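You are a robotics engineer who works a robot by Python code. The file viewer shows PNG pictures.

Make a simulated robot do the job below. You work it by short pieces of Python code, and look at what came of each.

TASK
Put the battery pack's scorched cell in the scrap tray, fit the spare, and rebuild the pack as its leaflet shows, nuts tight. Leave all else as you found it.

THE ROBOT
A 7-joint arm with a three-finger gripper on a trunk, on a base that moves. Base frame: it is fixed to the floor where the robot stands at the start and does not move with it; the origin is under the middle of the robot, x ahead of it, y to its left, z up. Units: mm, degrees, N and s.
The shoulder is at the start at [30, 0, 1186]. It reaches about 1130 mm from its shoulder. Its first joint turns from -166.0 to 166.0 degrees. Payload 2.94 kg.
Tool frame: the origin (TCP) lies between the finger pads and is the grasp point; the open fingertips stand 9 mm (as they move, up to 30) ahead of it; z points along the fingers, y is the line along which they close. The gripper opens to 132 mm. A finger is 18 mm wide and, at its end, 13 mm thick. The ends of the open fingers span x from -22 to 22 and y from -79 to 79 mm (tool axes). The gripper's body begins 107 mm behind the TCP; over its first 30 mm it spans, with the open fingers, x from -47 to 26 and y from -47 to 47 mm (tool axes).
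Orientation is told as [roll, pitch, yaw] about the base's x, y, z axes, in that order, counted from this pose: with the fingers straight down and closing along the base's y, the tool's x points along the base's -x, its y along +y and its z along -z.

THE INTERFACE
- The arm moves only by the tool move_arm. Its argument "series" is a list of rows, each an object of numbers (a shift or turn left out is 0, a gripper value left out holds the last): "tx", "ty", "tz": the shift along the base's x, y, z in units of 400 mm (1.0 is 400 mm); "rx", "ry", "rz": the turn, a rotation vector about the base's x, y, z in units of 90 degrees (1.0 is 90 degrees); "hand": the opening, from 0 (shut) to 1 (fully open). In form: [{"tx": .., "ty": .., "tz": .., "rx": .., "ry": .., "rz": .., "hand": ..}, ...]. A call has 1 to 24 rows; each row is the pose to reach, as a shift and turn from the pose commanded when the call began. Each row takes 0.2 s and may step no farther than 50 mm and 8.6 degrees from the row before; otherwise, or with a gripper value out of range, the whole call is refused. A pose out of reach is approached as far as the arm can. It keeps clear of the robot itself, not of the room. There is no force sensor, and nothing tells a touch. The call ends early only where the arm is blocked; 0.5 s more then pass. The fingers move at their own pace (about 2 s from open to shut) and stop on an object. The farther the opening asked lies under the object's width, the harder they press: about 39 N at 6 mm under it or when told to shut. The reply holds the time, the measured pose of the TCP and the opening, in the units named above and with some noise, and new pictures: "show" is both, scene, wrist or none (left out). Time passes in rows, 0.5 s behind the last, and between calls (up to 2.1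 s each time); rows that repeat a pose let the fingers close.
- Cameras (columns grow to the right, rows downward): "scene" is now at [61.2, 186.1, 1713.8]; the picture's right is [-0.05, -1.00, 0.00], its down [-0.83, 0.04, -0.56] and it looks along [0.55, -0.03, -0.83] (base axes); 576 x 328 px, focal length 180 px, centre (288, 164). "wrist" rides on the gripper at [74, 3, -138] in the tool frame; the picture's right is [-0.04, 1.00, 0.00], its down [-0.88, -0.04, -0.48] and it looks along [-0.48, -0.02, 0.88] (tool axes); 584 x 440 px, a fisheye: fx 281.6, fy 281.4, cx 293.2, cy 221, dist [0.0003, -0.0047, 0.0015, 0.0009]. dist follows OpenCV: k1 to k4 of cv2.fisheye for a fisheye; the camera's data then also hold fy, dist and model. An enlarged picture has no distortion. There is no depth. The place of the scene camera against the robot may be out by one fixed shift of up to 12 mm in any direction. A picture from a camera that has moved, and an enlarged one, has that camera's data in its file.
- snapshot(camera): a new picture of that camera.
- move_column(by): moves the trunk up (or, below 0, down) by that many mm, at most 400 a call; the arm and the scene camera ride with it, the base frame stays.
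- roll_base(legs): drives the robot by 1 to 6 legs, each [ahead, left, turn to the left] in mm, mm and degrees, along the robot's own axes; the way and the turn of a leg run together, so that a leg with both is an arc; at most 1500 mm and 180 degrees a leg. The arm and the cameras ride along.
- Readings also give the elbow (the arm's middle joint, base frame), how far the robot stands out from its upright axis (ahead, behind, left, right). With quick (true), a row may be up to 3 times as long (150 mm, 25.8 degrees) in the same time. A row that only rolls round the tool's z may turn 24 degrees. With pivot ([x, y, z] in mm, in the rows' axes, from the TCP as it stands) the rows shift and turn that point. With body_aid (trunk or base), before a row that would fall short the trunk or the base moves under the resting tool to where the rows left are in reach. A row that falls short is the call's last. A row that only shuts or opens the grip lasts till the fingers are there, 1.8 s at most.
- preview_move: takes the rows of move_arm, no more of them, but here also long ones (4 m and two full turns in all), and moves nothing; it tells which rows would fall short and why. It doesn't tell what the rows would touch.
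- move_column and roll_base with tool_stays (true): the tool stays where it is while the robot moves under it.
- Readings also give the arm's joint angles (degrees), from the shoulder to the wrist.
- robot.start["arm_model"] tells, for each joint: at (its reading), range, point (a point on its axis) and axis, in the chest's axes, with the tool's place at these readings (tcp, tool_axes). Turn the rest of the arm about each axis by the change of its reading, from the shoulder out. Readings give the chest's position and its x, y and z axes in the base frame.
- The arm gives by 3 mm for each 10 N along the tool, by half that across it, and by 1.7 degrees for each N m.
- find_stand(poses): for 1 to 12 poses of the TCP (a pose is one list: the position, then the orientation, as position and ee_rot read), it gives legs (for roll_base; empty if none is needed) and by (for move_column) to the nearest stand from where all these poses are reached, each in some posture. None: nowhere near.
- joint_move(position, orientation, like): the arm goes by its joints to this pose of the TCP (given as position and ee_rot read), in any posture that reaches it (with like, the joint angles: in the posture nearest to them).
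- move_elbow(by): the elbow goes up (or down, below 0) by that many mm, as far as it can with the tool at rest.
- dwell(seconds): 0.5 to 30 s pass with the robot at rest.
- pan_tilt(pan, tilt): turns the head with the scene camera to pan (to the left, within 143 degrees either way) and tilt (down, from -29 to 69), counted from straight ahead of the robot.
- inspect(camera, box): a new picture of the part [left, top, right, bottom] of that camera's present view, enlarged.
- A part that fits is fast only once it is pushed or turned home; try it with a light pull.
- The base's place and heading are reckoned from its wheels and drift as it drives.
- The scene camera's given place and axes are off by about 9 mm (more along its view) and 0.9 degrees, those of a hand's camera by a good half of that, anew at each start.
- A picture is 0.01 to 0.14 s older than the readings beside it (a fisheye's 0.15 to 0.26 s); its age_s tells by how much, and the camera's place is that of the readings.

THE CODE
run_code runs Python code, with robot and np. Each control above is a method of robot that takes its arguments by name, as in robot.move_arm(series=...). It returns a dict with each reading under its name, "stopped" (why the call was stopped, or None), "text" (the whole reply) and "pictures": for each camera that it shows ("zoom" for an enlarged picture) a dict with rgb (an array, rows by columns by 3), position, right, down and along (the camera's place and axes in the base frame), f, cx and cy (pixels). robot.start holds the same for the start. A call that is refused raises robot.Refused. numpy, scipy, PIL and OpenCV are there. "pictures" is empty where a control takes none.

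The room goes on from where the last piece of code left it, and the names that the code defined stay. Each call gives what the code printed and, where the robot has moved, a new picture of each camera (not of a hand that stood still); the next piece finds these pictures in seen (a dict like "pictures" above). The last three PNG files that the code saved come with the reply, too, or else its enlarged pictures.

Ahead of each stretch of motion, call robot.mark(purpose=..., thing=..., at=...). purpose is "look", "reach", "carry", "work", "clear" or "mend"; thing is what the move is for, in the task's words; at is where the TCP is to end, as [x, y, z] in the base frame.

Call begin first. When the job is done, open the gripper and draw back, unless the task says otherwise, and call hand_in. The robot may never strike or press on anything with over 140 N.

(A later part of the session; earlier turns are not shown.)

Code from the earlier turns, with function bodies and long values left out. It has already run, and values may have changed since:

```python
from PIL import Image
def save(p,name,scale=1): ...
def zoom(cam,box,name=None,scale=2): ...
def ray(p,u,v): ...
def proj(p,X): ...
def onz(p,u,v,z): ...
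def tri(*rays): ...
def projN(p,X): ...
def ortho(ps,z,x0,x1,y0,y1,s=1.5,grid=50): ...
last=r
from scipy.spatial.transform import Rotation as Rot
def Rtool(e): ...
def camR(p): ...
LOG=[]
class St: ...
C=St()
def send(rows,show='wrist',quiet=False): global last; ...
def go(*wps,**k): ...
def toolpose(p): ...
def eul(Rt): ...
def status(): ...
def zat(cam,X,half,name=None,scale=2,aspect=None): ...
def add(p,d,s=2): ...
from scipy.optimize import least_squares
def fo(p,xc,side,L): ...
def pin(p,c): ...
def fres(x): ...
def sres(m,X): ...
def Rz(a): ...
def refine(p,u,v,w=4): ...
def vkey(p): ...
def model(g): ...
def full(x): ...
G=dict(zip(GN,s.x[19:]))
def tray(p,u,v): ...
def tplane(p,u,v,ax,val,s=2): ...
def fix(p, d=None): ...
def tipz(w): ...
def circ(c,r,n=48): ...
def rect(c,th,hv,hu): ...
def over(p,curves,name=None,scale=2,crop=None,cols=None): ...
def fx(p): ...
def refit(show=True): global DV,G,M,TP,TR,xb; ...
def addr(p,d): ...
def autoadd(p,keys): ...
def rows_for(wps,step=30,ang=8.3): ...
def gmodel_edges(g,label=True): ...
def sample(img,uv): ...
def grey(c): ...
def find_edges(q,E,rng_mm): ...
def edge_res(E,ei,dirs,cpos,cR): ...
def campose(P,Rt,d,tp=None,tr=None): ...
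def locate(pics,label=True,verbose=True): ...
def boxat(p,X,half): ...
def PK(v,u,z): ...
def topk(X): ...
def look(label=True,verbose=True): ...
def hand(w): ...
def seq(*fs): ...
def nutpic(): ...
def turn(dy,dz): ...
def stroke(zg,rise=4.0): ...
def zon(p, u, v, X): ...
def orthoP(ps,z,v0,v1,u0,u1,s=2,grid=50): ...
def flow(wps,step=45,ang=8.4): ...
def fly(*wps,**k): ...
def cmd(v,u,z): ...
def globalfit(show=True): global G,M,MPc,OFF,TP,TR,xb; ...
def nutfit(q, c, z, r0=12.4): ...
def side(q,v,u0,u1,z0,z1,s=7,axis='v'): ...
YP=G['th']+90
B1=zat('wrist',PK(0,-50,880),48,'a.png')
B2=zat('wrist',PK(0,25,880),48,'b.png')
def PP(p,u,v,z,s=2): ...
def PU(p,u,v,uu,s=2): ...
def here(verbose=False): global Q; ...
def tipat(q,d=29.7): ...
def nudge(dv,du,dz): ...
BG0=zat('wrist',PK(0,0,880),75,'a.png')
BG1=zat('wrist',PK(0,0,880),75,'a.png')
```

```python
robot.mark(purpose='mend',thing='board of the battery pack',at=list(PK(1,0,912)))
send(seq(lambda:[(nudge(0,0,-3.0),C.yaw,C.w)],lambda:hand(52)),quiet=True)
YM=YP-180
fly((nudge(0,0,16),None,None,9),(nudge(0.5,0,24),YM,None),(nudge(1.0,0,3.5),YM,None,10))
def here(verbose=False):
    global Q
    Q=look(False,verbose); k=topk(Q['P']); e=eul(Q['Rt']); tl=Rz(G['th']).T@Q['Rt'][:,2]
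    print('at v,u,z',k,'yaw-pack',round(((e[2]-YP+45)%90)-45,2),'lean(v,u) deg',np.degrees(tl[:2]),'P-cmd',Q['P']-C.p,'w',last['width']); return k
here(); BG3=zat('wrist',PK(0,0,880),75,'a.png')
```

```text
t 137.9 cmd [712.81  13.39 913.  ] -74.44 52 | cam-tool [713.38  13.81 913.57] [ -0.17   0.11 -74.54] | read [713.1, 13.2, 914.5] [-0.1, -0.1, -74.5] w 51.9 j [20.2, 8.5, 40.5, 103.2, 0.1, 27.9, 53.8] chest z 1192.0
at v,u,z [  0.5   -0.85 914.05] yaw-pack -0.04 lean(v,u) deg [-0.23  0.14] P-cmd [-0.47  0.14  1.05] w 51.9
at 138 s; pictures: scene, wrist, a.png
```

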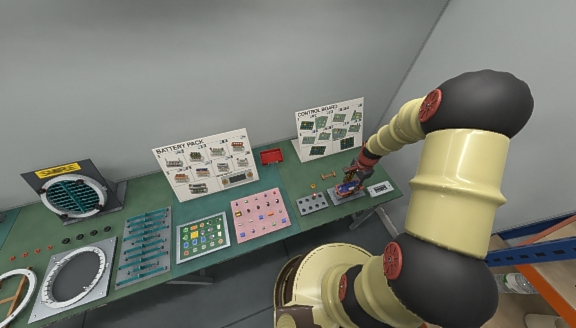

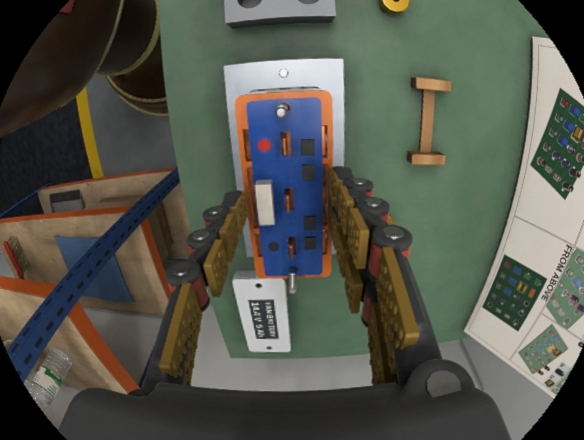

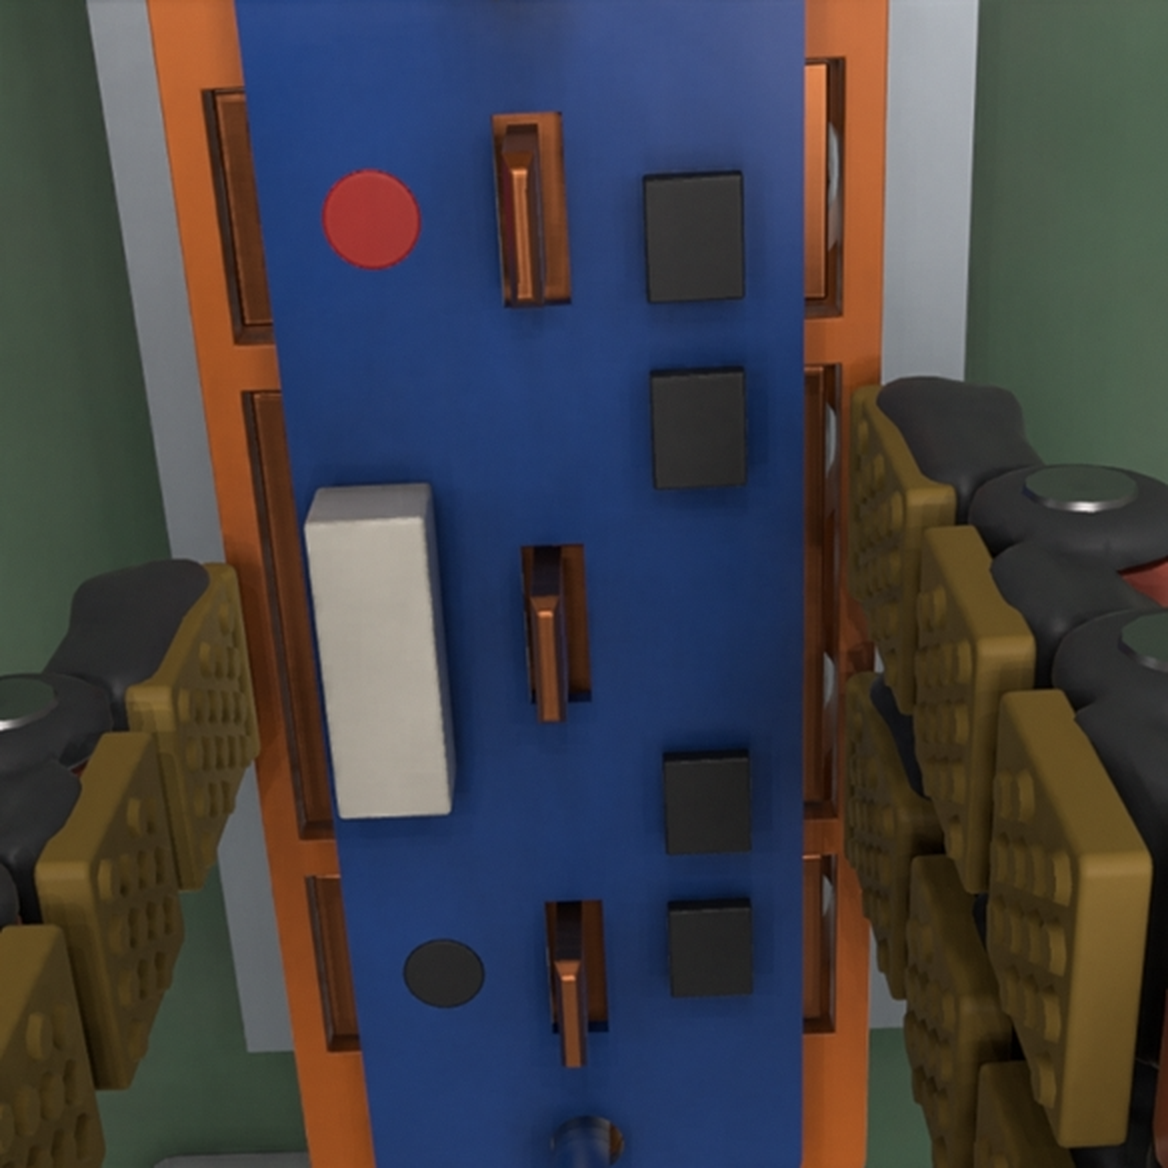

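```python
print(PP(BG3,804,200,879.3),PP(BG3,802,1100,879.3),PP(BG3,258,200,879.3),PP(BG3,306,525,885.5),PP(BG3,338,815,885.5),PP(BG3,885,200,877.7))
C.lean=np.zeros(2)
def Rlean(l):
    d=Rz(G['th'])@np.r_[np.radians(l),0]; return Rot.from_rotvec(np.cross([0,0,-1.],d))
def send(rows,show='wrist',quiet=False,lean=None,lean_rows=None):
    global last
    n=len(rows); l0=C.lean.copy(); l1=l0 if lean is None else np.array(lean,float)
    a,b=lean_rows if lean_rows else (0,max(1,n-1))
    rows=[(P,Y,W,l0+(l1-l0)*np.clip((i+1-a)/(b-a),0,1)) for i,(P,Y,W) in enumerate(rows)]
    while rows:
        part,rows=rows[:24],rows[24:]; ser=[]
        for P,Y,Wd,L in part:
            d=(P-C.p)/400
            if not L.any() and not C.lean.any(): rv=np.array([0,0,(Y-C.yaw)/90])
            else: rv=np.degrees((Rlean(L)*Rot.from_euler('z',Y-C.yaw,degrees=True)*Rlean(C.lean).inv()).as_rotvec())/90
            ser.append(dict(tx=float(d[0]),ty=float(d[1]),tz=float(d[2]),rx=float(rv[0]),ry=float(rv[1]),rz=float(rv[2]),hand=float(np.clip(Wd/132,0,1))))
        r=robot.move_arm(series=ser,show=show); last=r
        C.p,C.yaw,C.w,C.lean=np.array(part[-1][0]),part[-1][1],part[-1][2],part[-1][3].copy()
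        if 'wrist' in r['pictures']: LOG.append((r,r['pictures']['wrist'],C.p.copy(),C.yaw))
        if r['stopped']:
            print('STOPPED',r['text']); raise RuntimeError('stopped')
    if not quiet: status()
    return r
def fly(*wps,lean=None,lean_rows=None,**k): return send(flow(wps,**k),lean=lean,lean_rows=lean_rows)
# tips' middle to v=2.2: TCP 0.8 behind it because of the lean
send([(nudge(2.5,0.6,0),C.yaw,47),(nudge(2.5,0.6,-1),C.yaw,47),(nudge(2.5,0.6,-3),C.yaw,47),(nudge(2.5,0.6,-5.3),C.yaw,47),(nudge(2.5,0.6,-5.5),C.yaw,47)],lean=(-1.3,0),lean_rows=(0,2))
here(); print(tipat(Q)); BG4=zat('wrist',PK(0,0,880),75,'a.png')
```

```text
[ 23.21  35.38 879.3 ] [ 23.15 -54.57 879.3 ] [-20.92  37.5  879.3 ] [-19.15  11.83 885.5 ] [-19.4  -16.05 885.5 ] [ 29.95  34.71 877.7 ]
t 139.0 cmd [715.06  14.64 907.5 ] -74.44 47 | cam-tool [715.85  14.46 907.83] [ -1.44  -0.03 -74.6 ] | read [716.2, 14.7, 909.5] [-1.5, 0.0, -74.5] w 46.5 j [19.4, 9.6, 40.3, 102.2, -1.5, 28.8, 56.1] chest z 1192.0
at v,u,z [  3.62  -0.08 908.86] yaw-pack -0.06 lean(v,u) deg [-1.49  0.01] P-cmd [0.09 0.47 1.36] w 46.5
[  2.85  -0.07 879.17]
at 139 s; pictures: scene, wrist, a.png
```

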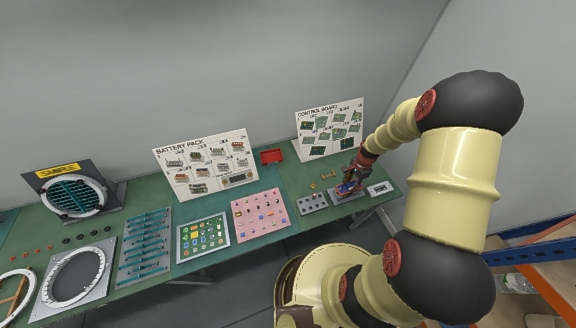

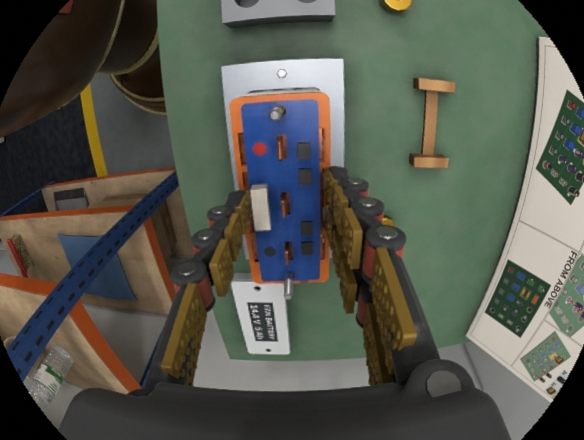

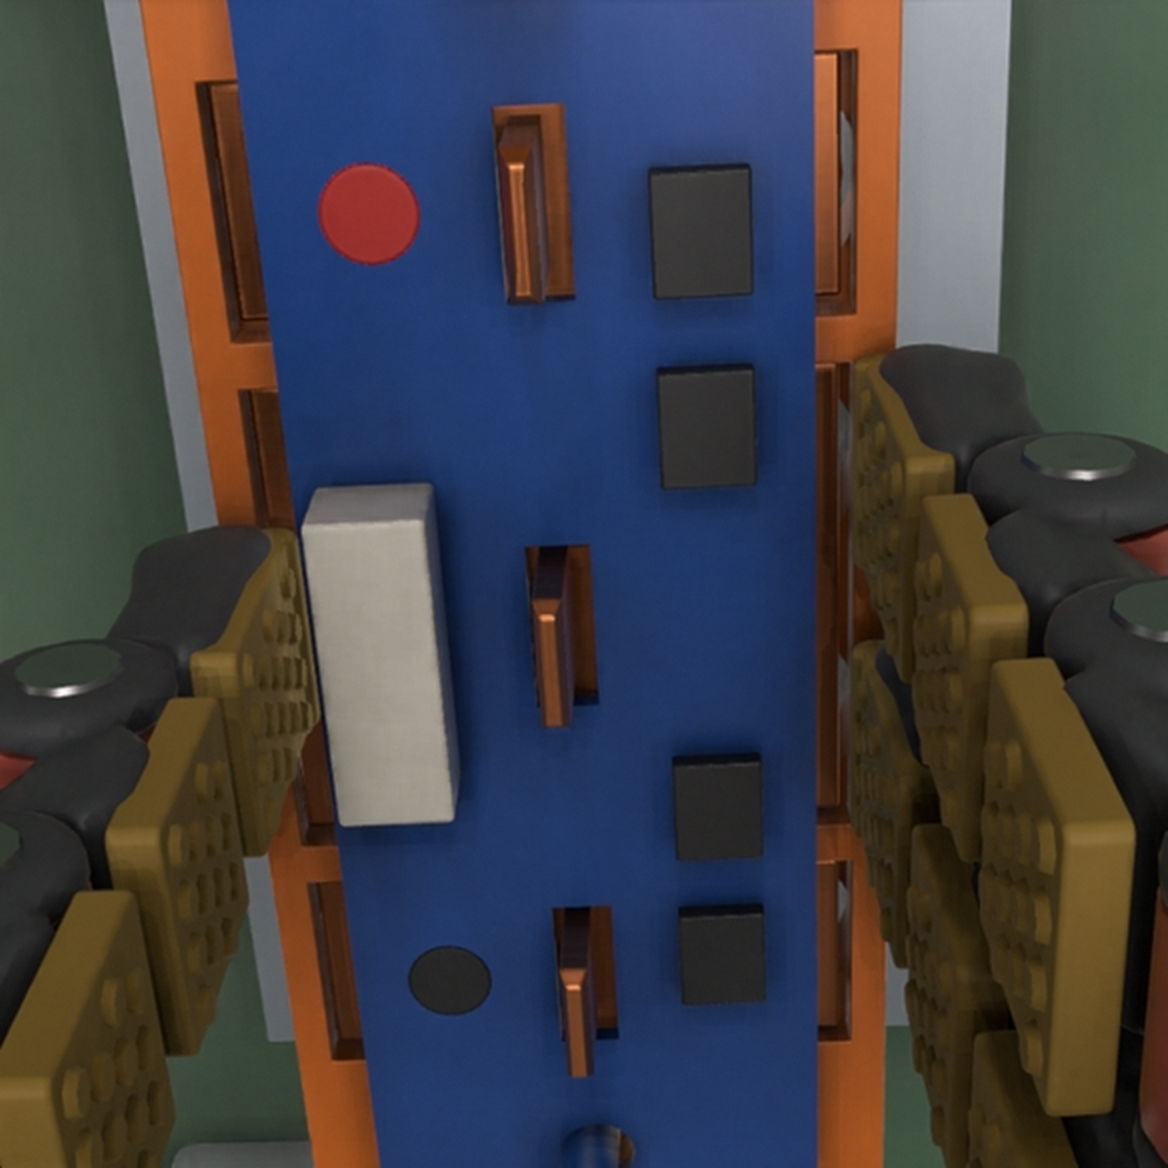

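```python
send(seq(lambda:[(nudge(-0.7,0,-0.5),C.yaw,C.w)],lambda:hand(35))); here(); BOARD_GRIP=(C.p.copy(),Q['P'].copy())
BG5=zoom('wrist',[213,123,363,273],'a.png')
robot.mark(purpose='carry',thing='board of the battery pack',at=list(PK(130,40,841)))
fly((nudge(-0.5,0,7),None,None,3.5)); here(); BG6=zoom('wrist',[213,123,363,273],'b.png'); zat('scene',PK(-10,30,880),14,'c.png')
```

```text
t 140.2 cmd [714.38  14.46 907.  ] -74.44 35 | cam-tool [714.55  14.12 911.06] [ -1.5   -0.05 -74.42] | read [713.2, 15.6, 911.6] [-1.5, 0.0, -74.4] w 38.1 j [19.5, 9.5, 40.3, 102.3, -1.7, 29.0, 56.0] chest z 1190.6
at v,u,z [  1.45   0.32 910.74] yaw-pack 0.04 lean(v,u) deg [-1.53 -0.01] P-cmd [-1.44  0.46  3.74] w 38.1
t 141.2 cmd [713.9   14.32 914.  ] -74.44 35 | cam-tool [714.03  15.95 914.57] [ -1.57   0.03 -74.42] | read [713.7, 15.7, 914.3] [-1.5, 0.2, -74.5] w 38.3 j [19.4, 9.1, 40.1, 102.6, -1.7, 29.5, 56.1] chest z 1192.0
at v,u,z [  0.98   0.84 912.97] yaw-pack 0.03 lean(v,u) deg [-1.68  0.02] P-cmd [-1.55  0.97 -1.03] w 38.3
at 141 s; pictures: scene, wrist, a.png, b.png, c.png
```

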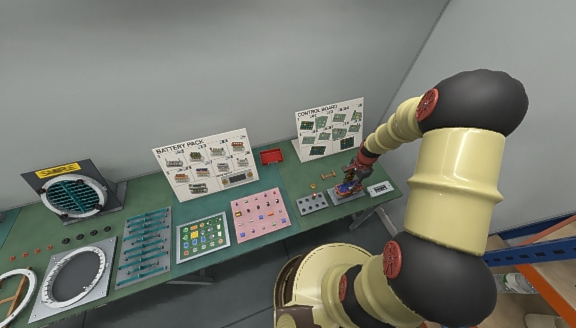

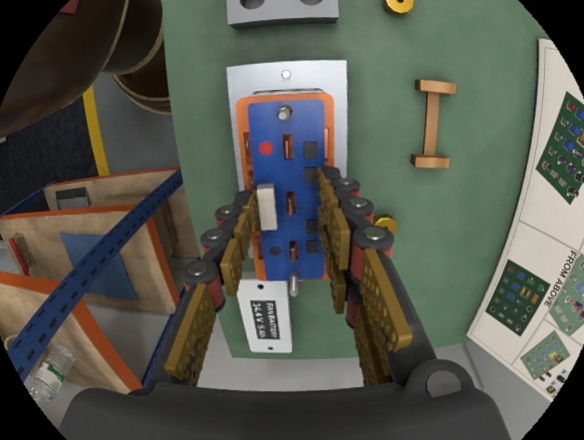

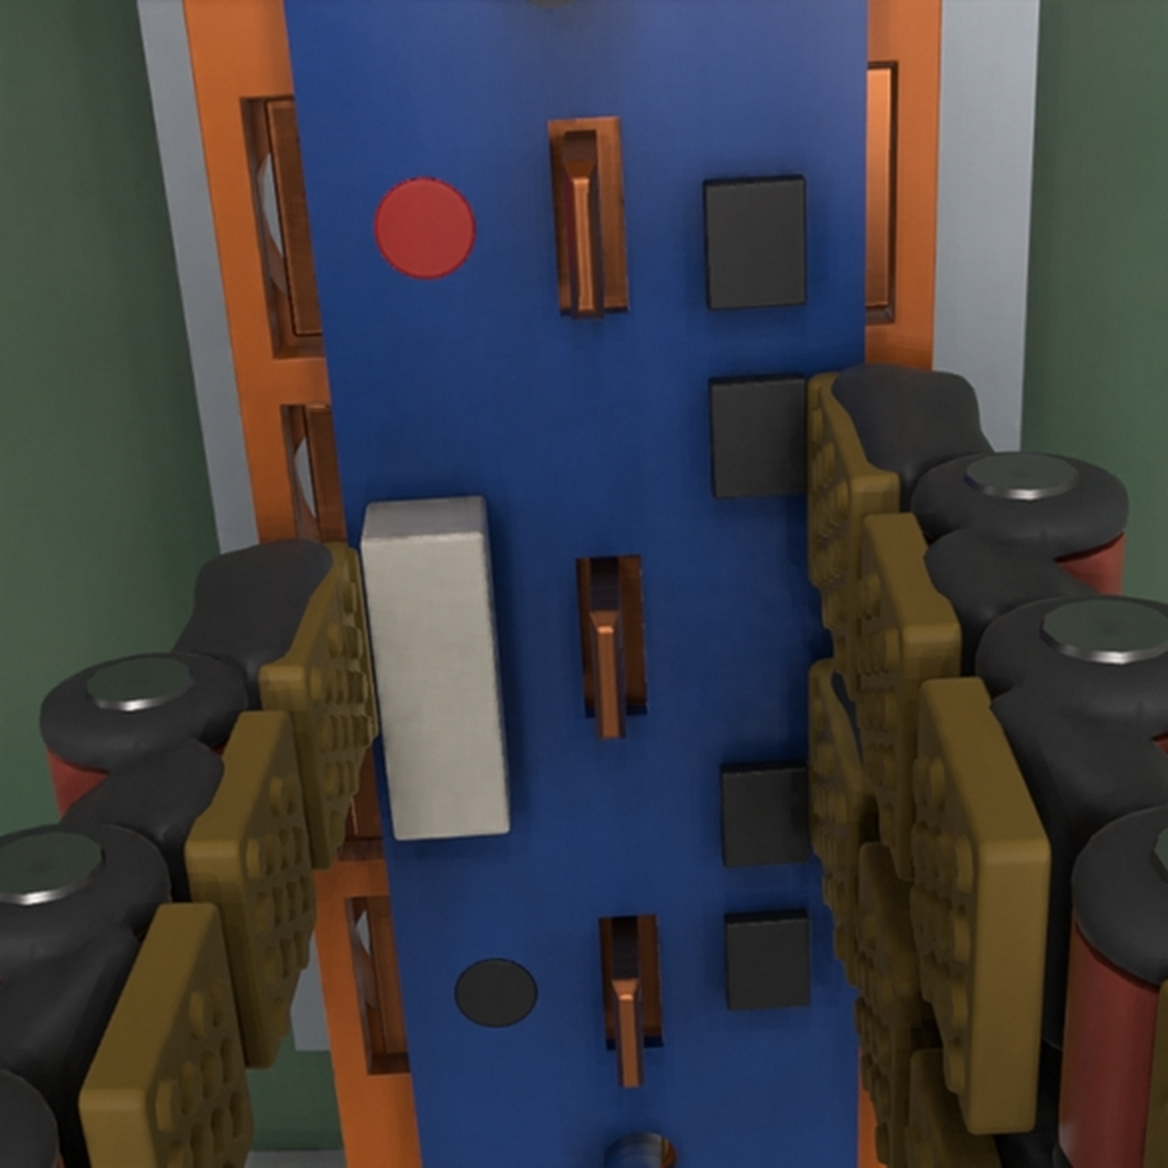

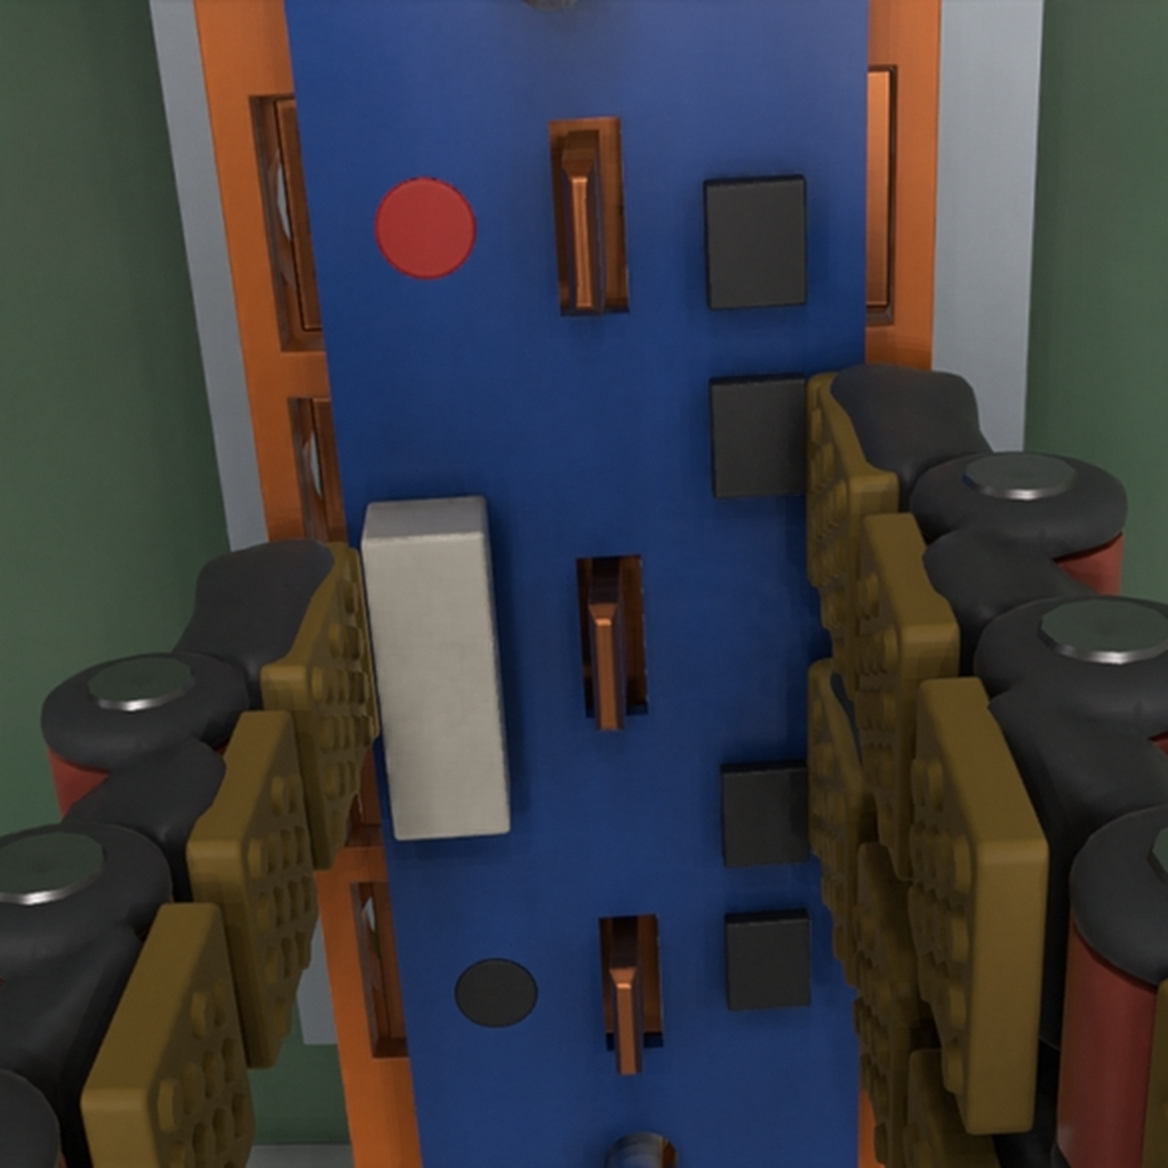

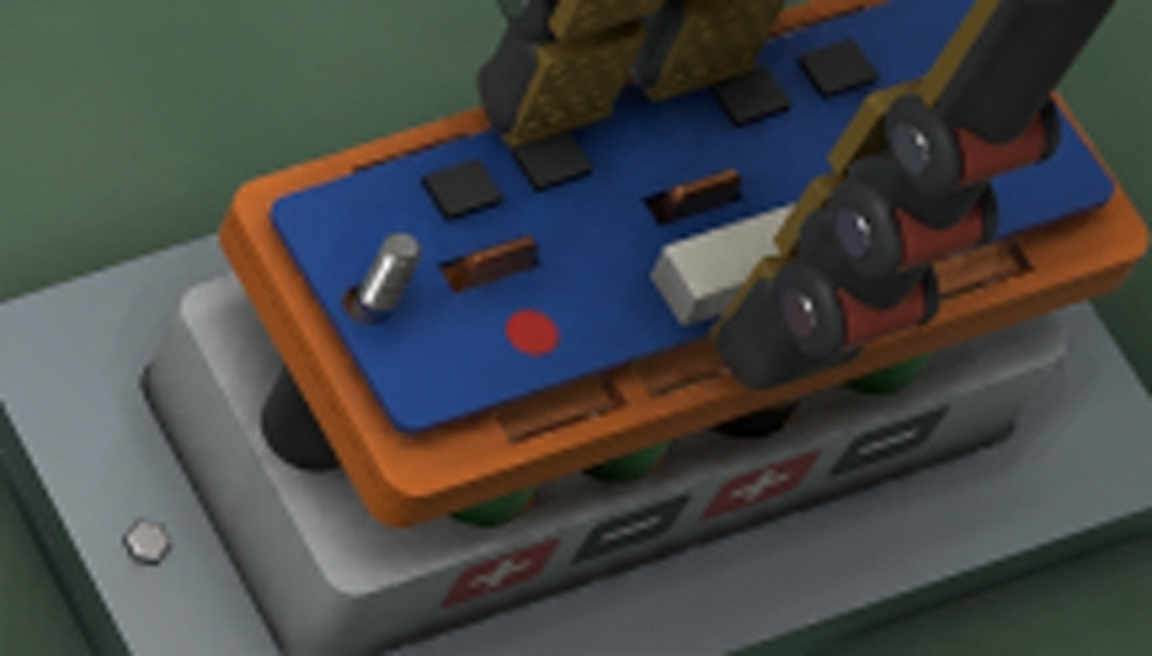

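```python
def pose_fit(pics,obs,x0,prior=None):
    # obs: (picture index, model point in part frame (v,u,z), px, py at 2x); returns part pose in pack frame
    def f(x):
        R=Rot.from_rotvec(np.radians(x[3:])).as_matrix(); out=[]
        for i,X,u,v in obs:
            Y=x[:3]+R@np.array(X,float); out+=list(projN(pics[i],PK(*Y))-[u/2,v/2])
        if prior is not None: out+=list((x-x0)/prior)
        return np.array(out)
    s=least_squares(f,np.array(x0,float)); return s.x,s.fun[:2*len(obs)].std()
BH=zoom('wrist',[240,85,335,180],'a.png'); BH2=zoom('wrist',[245,215,340,310],'b.png')
print('dots',PP(B1,711,837,879.3),PP(B2,711,758,879.3),'chips',PP(B1,283,825,880.5),PP(B1,406,962,880.5),PP(B2,258,480,880.5),PP(B2,385,608,880.5))
```

```text
dots [-12.84 -36.94 879.3 ] [-12.59  36.11 879.3 ] chips [ 17.13 -39.5  880.5 ] [  9.29 -29.66 880.5 ] [ 17.34  12.84 880.5 ] [  9.49  22.73 880.5 ]
at 141 s; pictures: a.png, b.png
```

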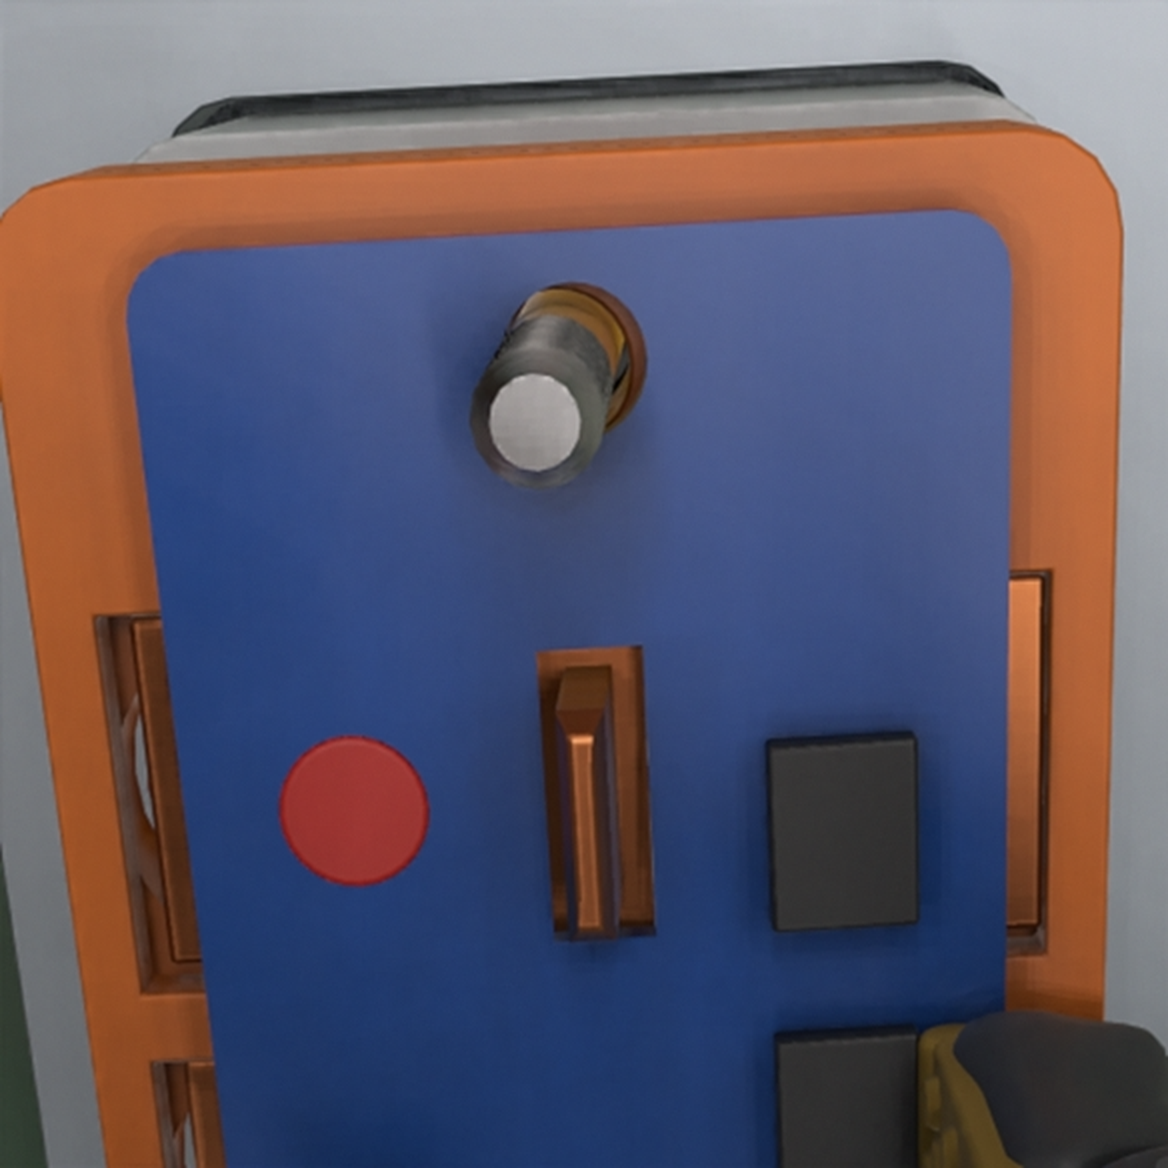

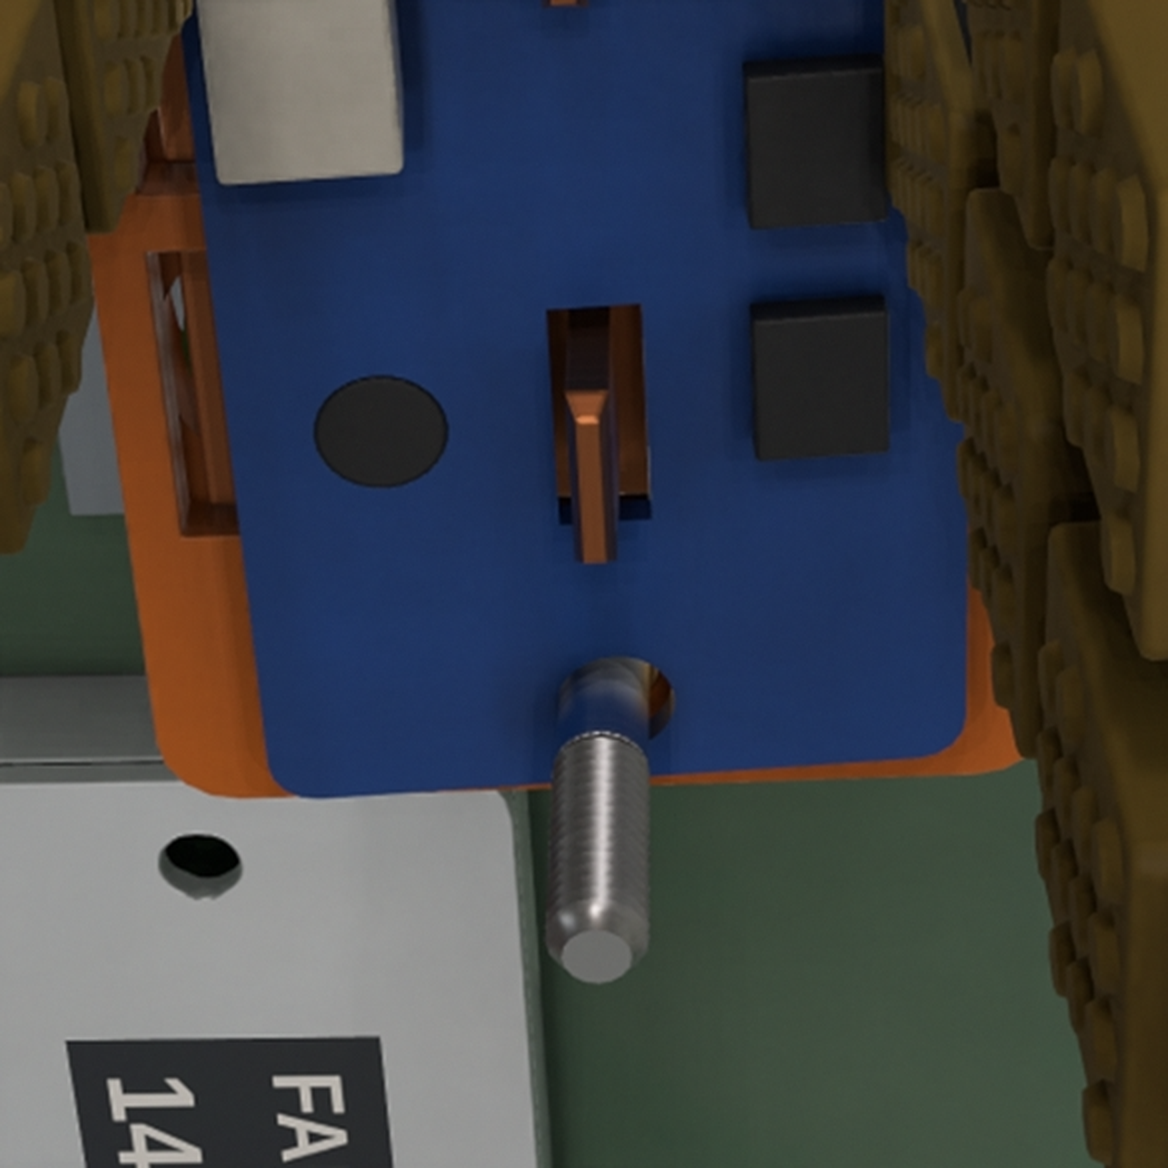

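```python
fly((nudge(-2.1,0,0.5),None,None),(nudge(-2.1,0,5),None,None,3)); here()
BH=zoom('wrist',[240,85,335,180]); BH2=zoom('wrist',[245,215,340,310])
Image.fromarray(np.hstack([BH['rgb'],BH2['rgb']])).save('a.png')
```

```text
t 142.2 cmd [711.88  13.76 919.  ] -74.44 35 | cam-tool [713.19  14.32 920.72] [ -1.44  -0.02 -74.48] | read [710.7, 14.7, 920.0] [-1.5, -0.1, -74.6] w 38.3 j [19.7, 8.3, 39.8, 103.0, -1.5, 29.8, 55.6] chest z 1192.0
at v,u,z [ -0.04  -0.12 919.17] yaw-pack 0.01 lean(v,u) deg [-1.45  0.06] P-cmd [-0.25  0.33  0.17] w 38.3
at 142 s; pictures: scene, wrist, a.png
```

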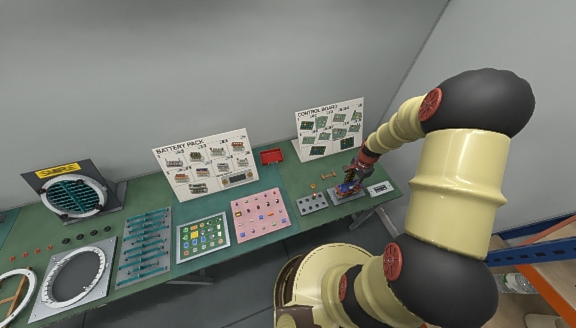

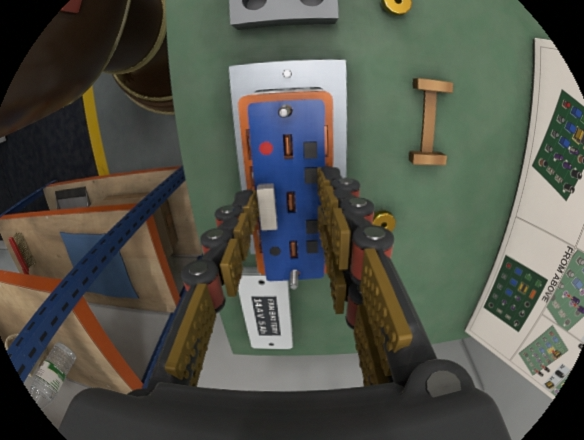

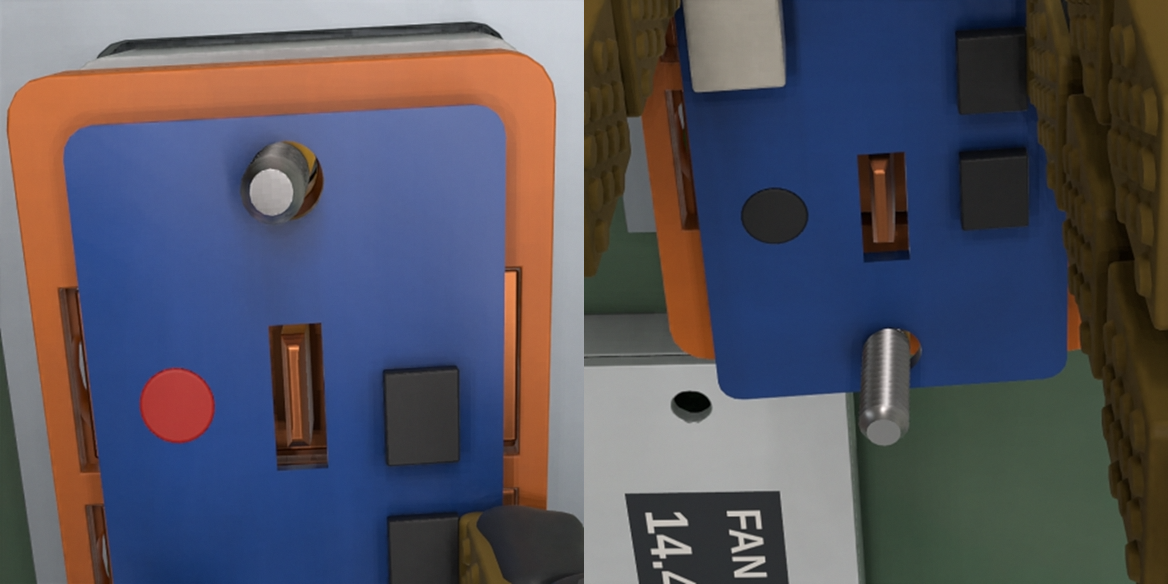

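```python
o=[(0,(-2.7,43.75,0),269,326),(0,(2.7,43.75,0),322,323),(0,(-2.7,28.25,0),277,469),(0,(2.7,28.25,0),328,467),(0,(-13,36.5,0),177,405),(1,(-2.7,-28.25,0),274,154),(1,(2.7,-28.25,0),320,152),(1,(-2.7,-43.75,0),280,262),(1,(2.7,-43.75,0),326,259),(1,(-13,-36.5,0),191,215)]
x,e=pose_fit([fx(BH),fx(BH2)],[(i,X,2*u,2*v) for i,X,u,v in o],[0,0,888,0,0,0],np.array([9,9,9,3,3,3])); print(x,e,'rel TCP',x[:3]-topk(Q['P']))
rel=x[:3]-topk(Q['P'])
OFF=np.array([-0.3,0.2,0.6])
REST=np.array([130.2,40,811.2+1.6])
fly((nudge(-0.5,0,6),None,None,4),(nudge(-0.5,0,28),None,None,9),(cmd(100,32,945),None,None,32),(cmd(*(REST-rel+[0,0,50])),None,None,32),(cmd(*(REST-rel+[0,0,5])),None,None,16))
here(); BR=zat('wrist',PK(*REST),125,'a.png'); zat('scene',PK(*REST),22,'c.png')
```

```text
[  1.32  -0.65 889.55  -0.57   2.79  -0.04] 1.5599954393506674 rel TCP [  1.37  -0.52 -29.62]
t 146.1 cmd [825.18  87.62 846.82] -74.44 35 | cam-tool [827.78  89.01 847.52] [ -1.42   0.05 -74.41] | read [826.3, 88.1, 847.8] [-1.5, -0.1, -74.5] w 38.3 j [8.4, 25.1, 38.2, 87.1, -1.0, 30.5, 66.5] chest z 1191.9
at v,u,z [130.05  41.45 847.31] yaw-pack -0.0 lean(v,u) deg [-1.39 -0.09] P-cmd [0.63 1.42 0.49] w 38.3
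at 146 s; pictures: scene, wrist, a.png, c.png
```

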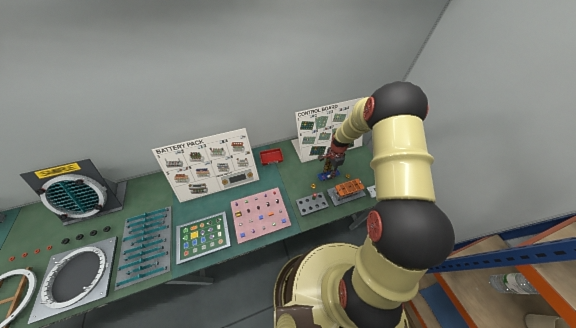

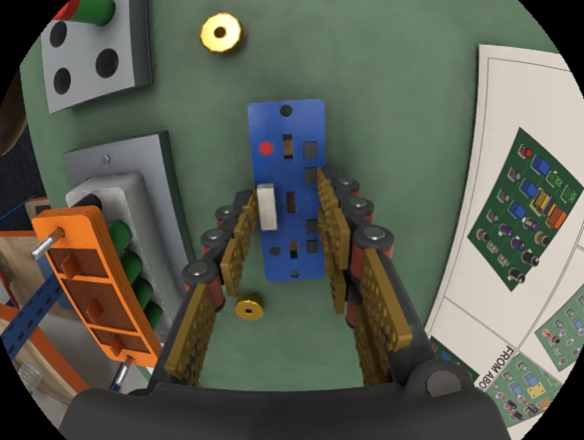

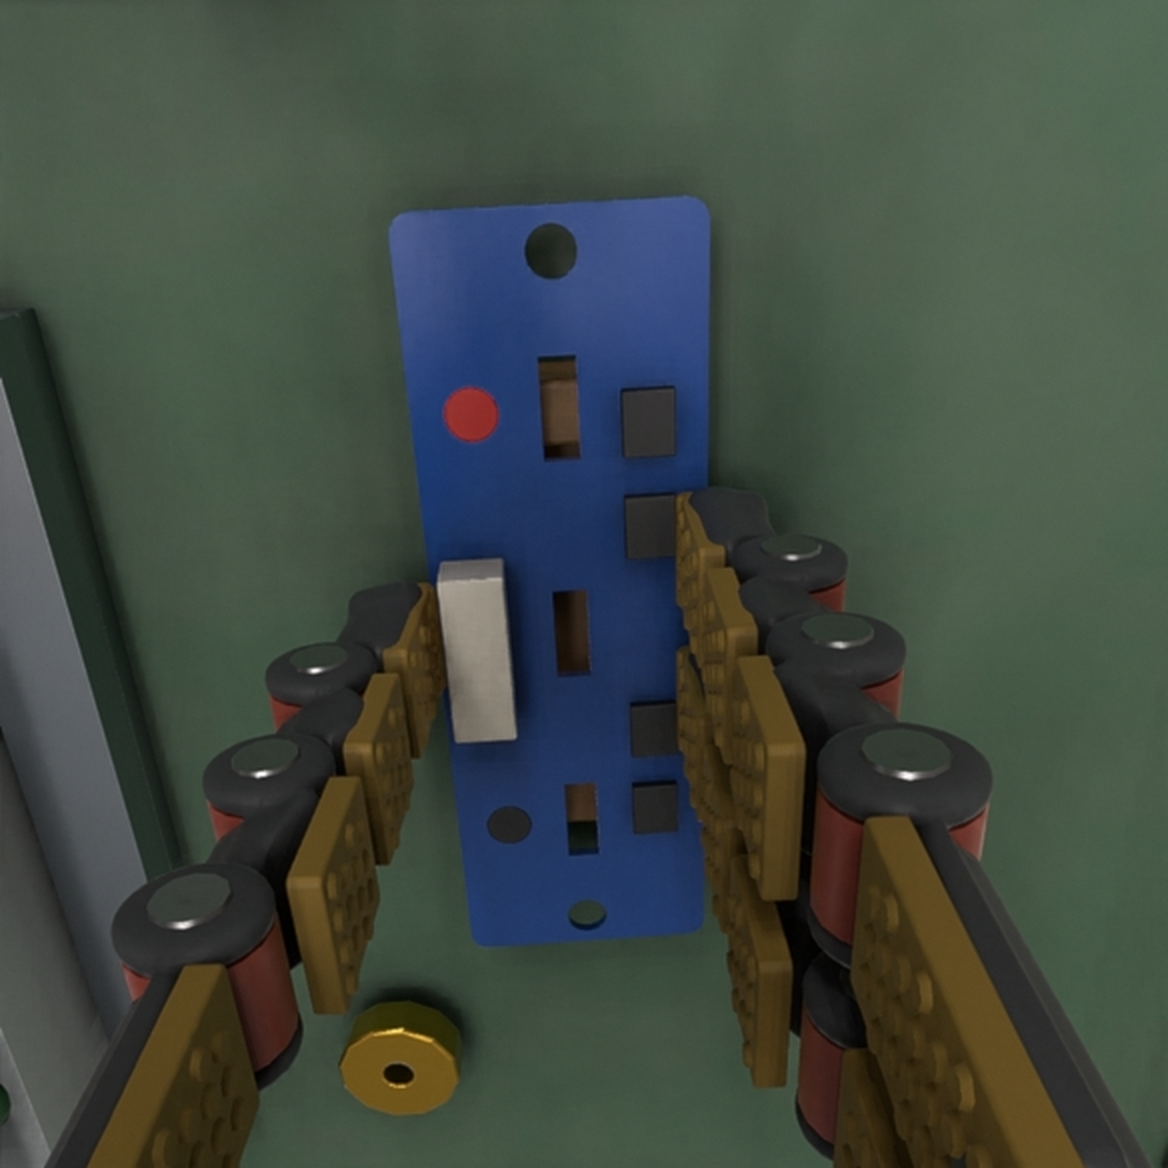

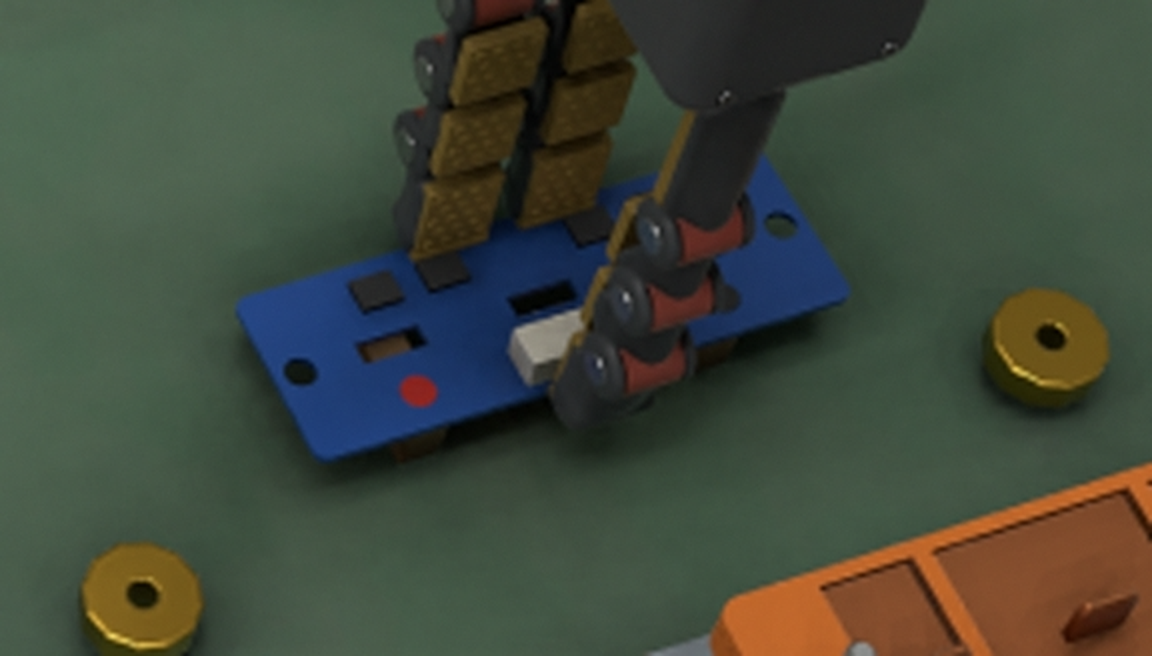

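```python
SV=zat('wrist',PK(0,0,865),85,'b.png')
fly((nudge(-1.8,-0.9,-1.5),None,None),(nudge(-1.8,-0.9,-4.2),None,None,2),lean=(0,0),lean_rows=(0,2)); here()
robot.mark(purpose='clear',thing='board of the battery pack',at=list(C.p+[0,0,40]))
send(hand(54)); here(); BR2=zat('wrist',PK(*REST),125,'a.png'); BREST_POSE=(C.p.copy(),Q['P'].copy())
robot.mark(purpose='reach',thing='left bus plate',at=list(PK(0,36,910)))
fly((C.p+[0,0,40],None,None,20),(cmd(90,38,945),None,16),(cmd(0,36,945),None,None),(cmd(0,36,928),None,None,12))
here(); PL=zat('wrist',PK(0,0,880),120,'c.png')
```

```text
t 147.1 cmd [823.69  86.27 842.62] -74.44 35 | cam-tool [825.46  85.55 845.74] [  0.11  -0.03 -74.57] | read [823.5, 85.7, 845.7] [0.0, 0.0, -74.6] w 38.3 j [9.0, 24.5, 38.9, 87.8, 0.1, 28.5, 65.0] chest z 1191.7
at v,u,z [127.37  39.17 845.43] yaw-pack -0.02 lean(v,u) deg [-0.11 -0.04] P-cmd [ 0.15 -0.15  2.81] w 38.3
t 147.9 cmd [823.69  86.27 842.62] -74.44 54 | cam-tool [825.44  85.26 843.23] [ -0.14  -0.02 -74.45] | read [823.2, 87.1, 844.1] [0.0, 0.0, -74.6] w 54.2 j [9.0, 24.6, 39.0, 87.9, 0.2, 28.3, 64.9] chest z 1192.3
at v,u,z [127.02  39.43 843.73] yaw-pack 0.01 lean(v,u) deg [0.08 0.03] P-cmd [-0.26  0.01  1.11] w 54.2
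t 150.6 cmd [702.28  48.7  927.4 ] -74.44 16 | cam-tool [703.06  48.68 928.04] [  0.06  -0.03 -74.4 ] | read [702.5, 49.2, 927.4] [0.0, 0.0, -74.5] w 16.3 j [16.4, 4.5, 40.7, 106.7, 0.2, 27.8, 57.5] chest z 1191.2
at v,u,z [  0.24  35.62 927.95] yaw-pack 0.03 lean(v,u) deg [-0.03  0.05] P-cmd [ 0.03 -0.11  0.55] w 16.3
at 151 s; pictures: scene, wrist, b.png, a.png, c.png
```

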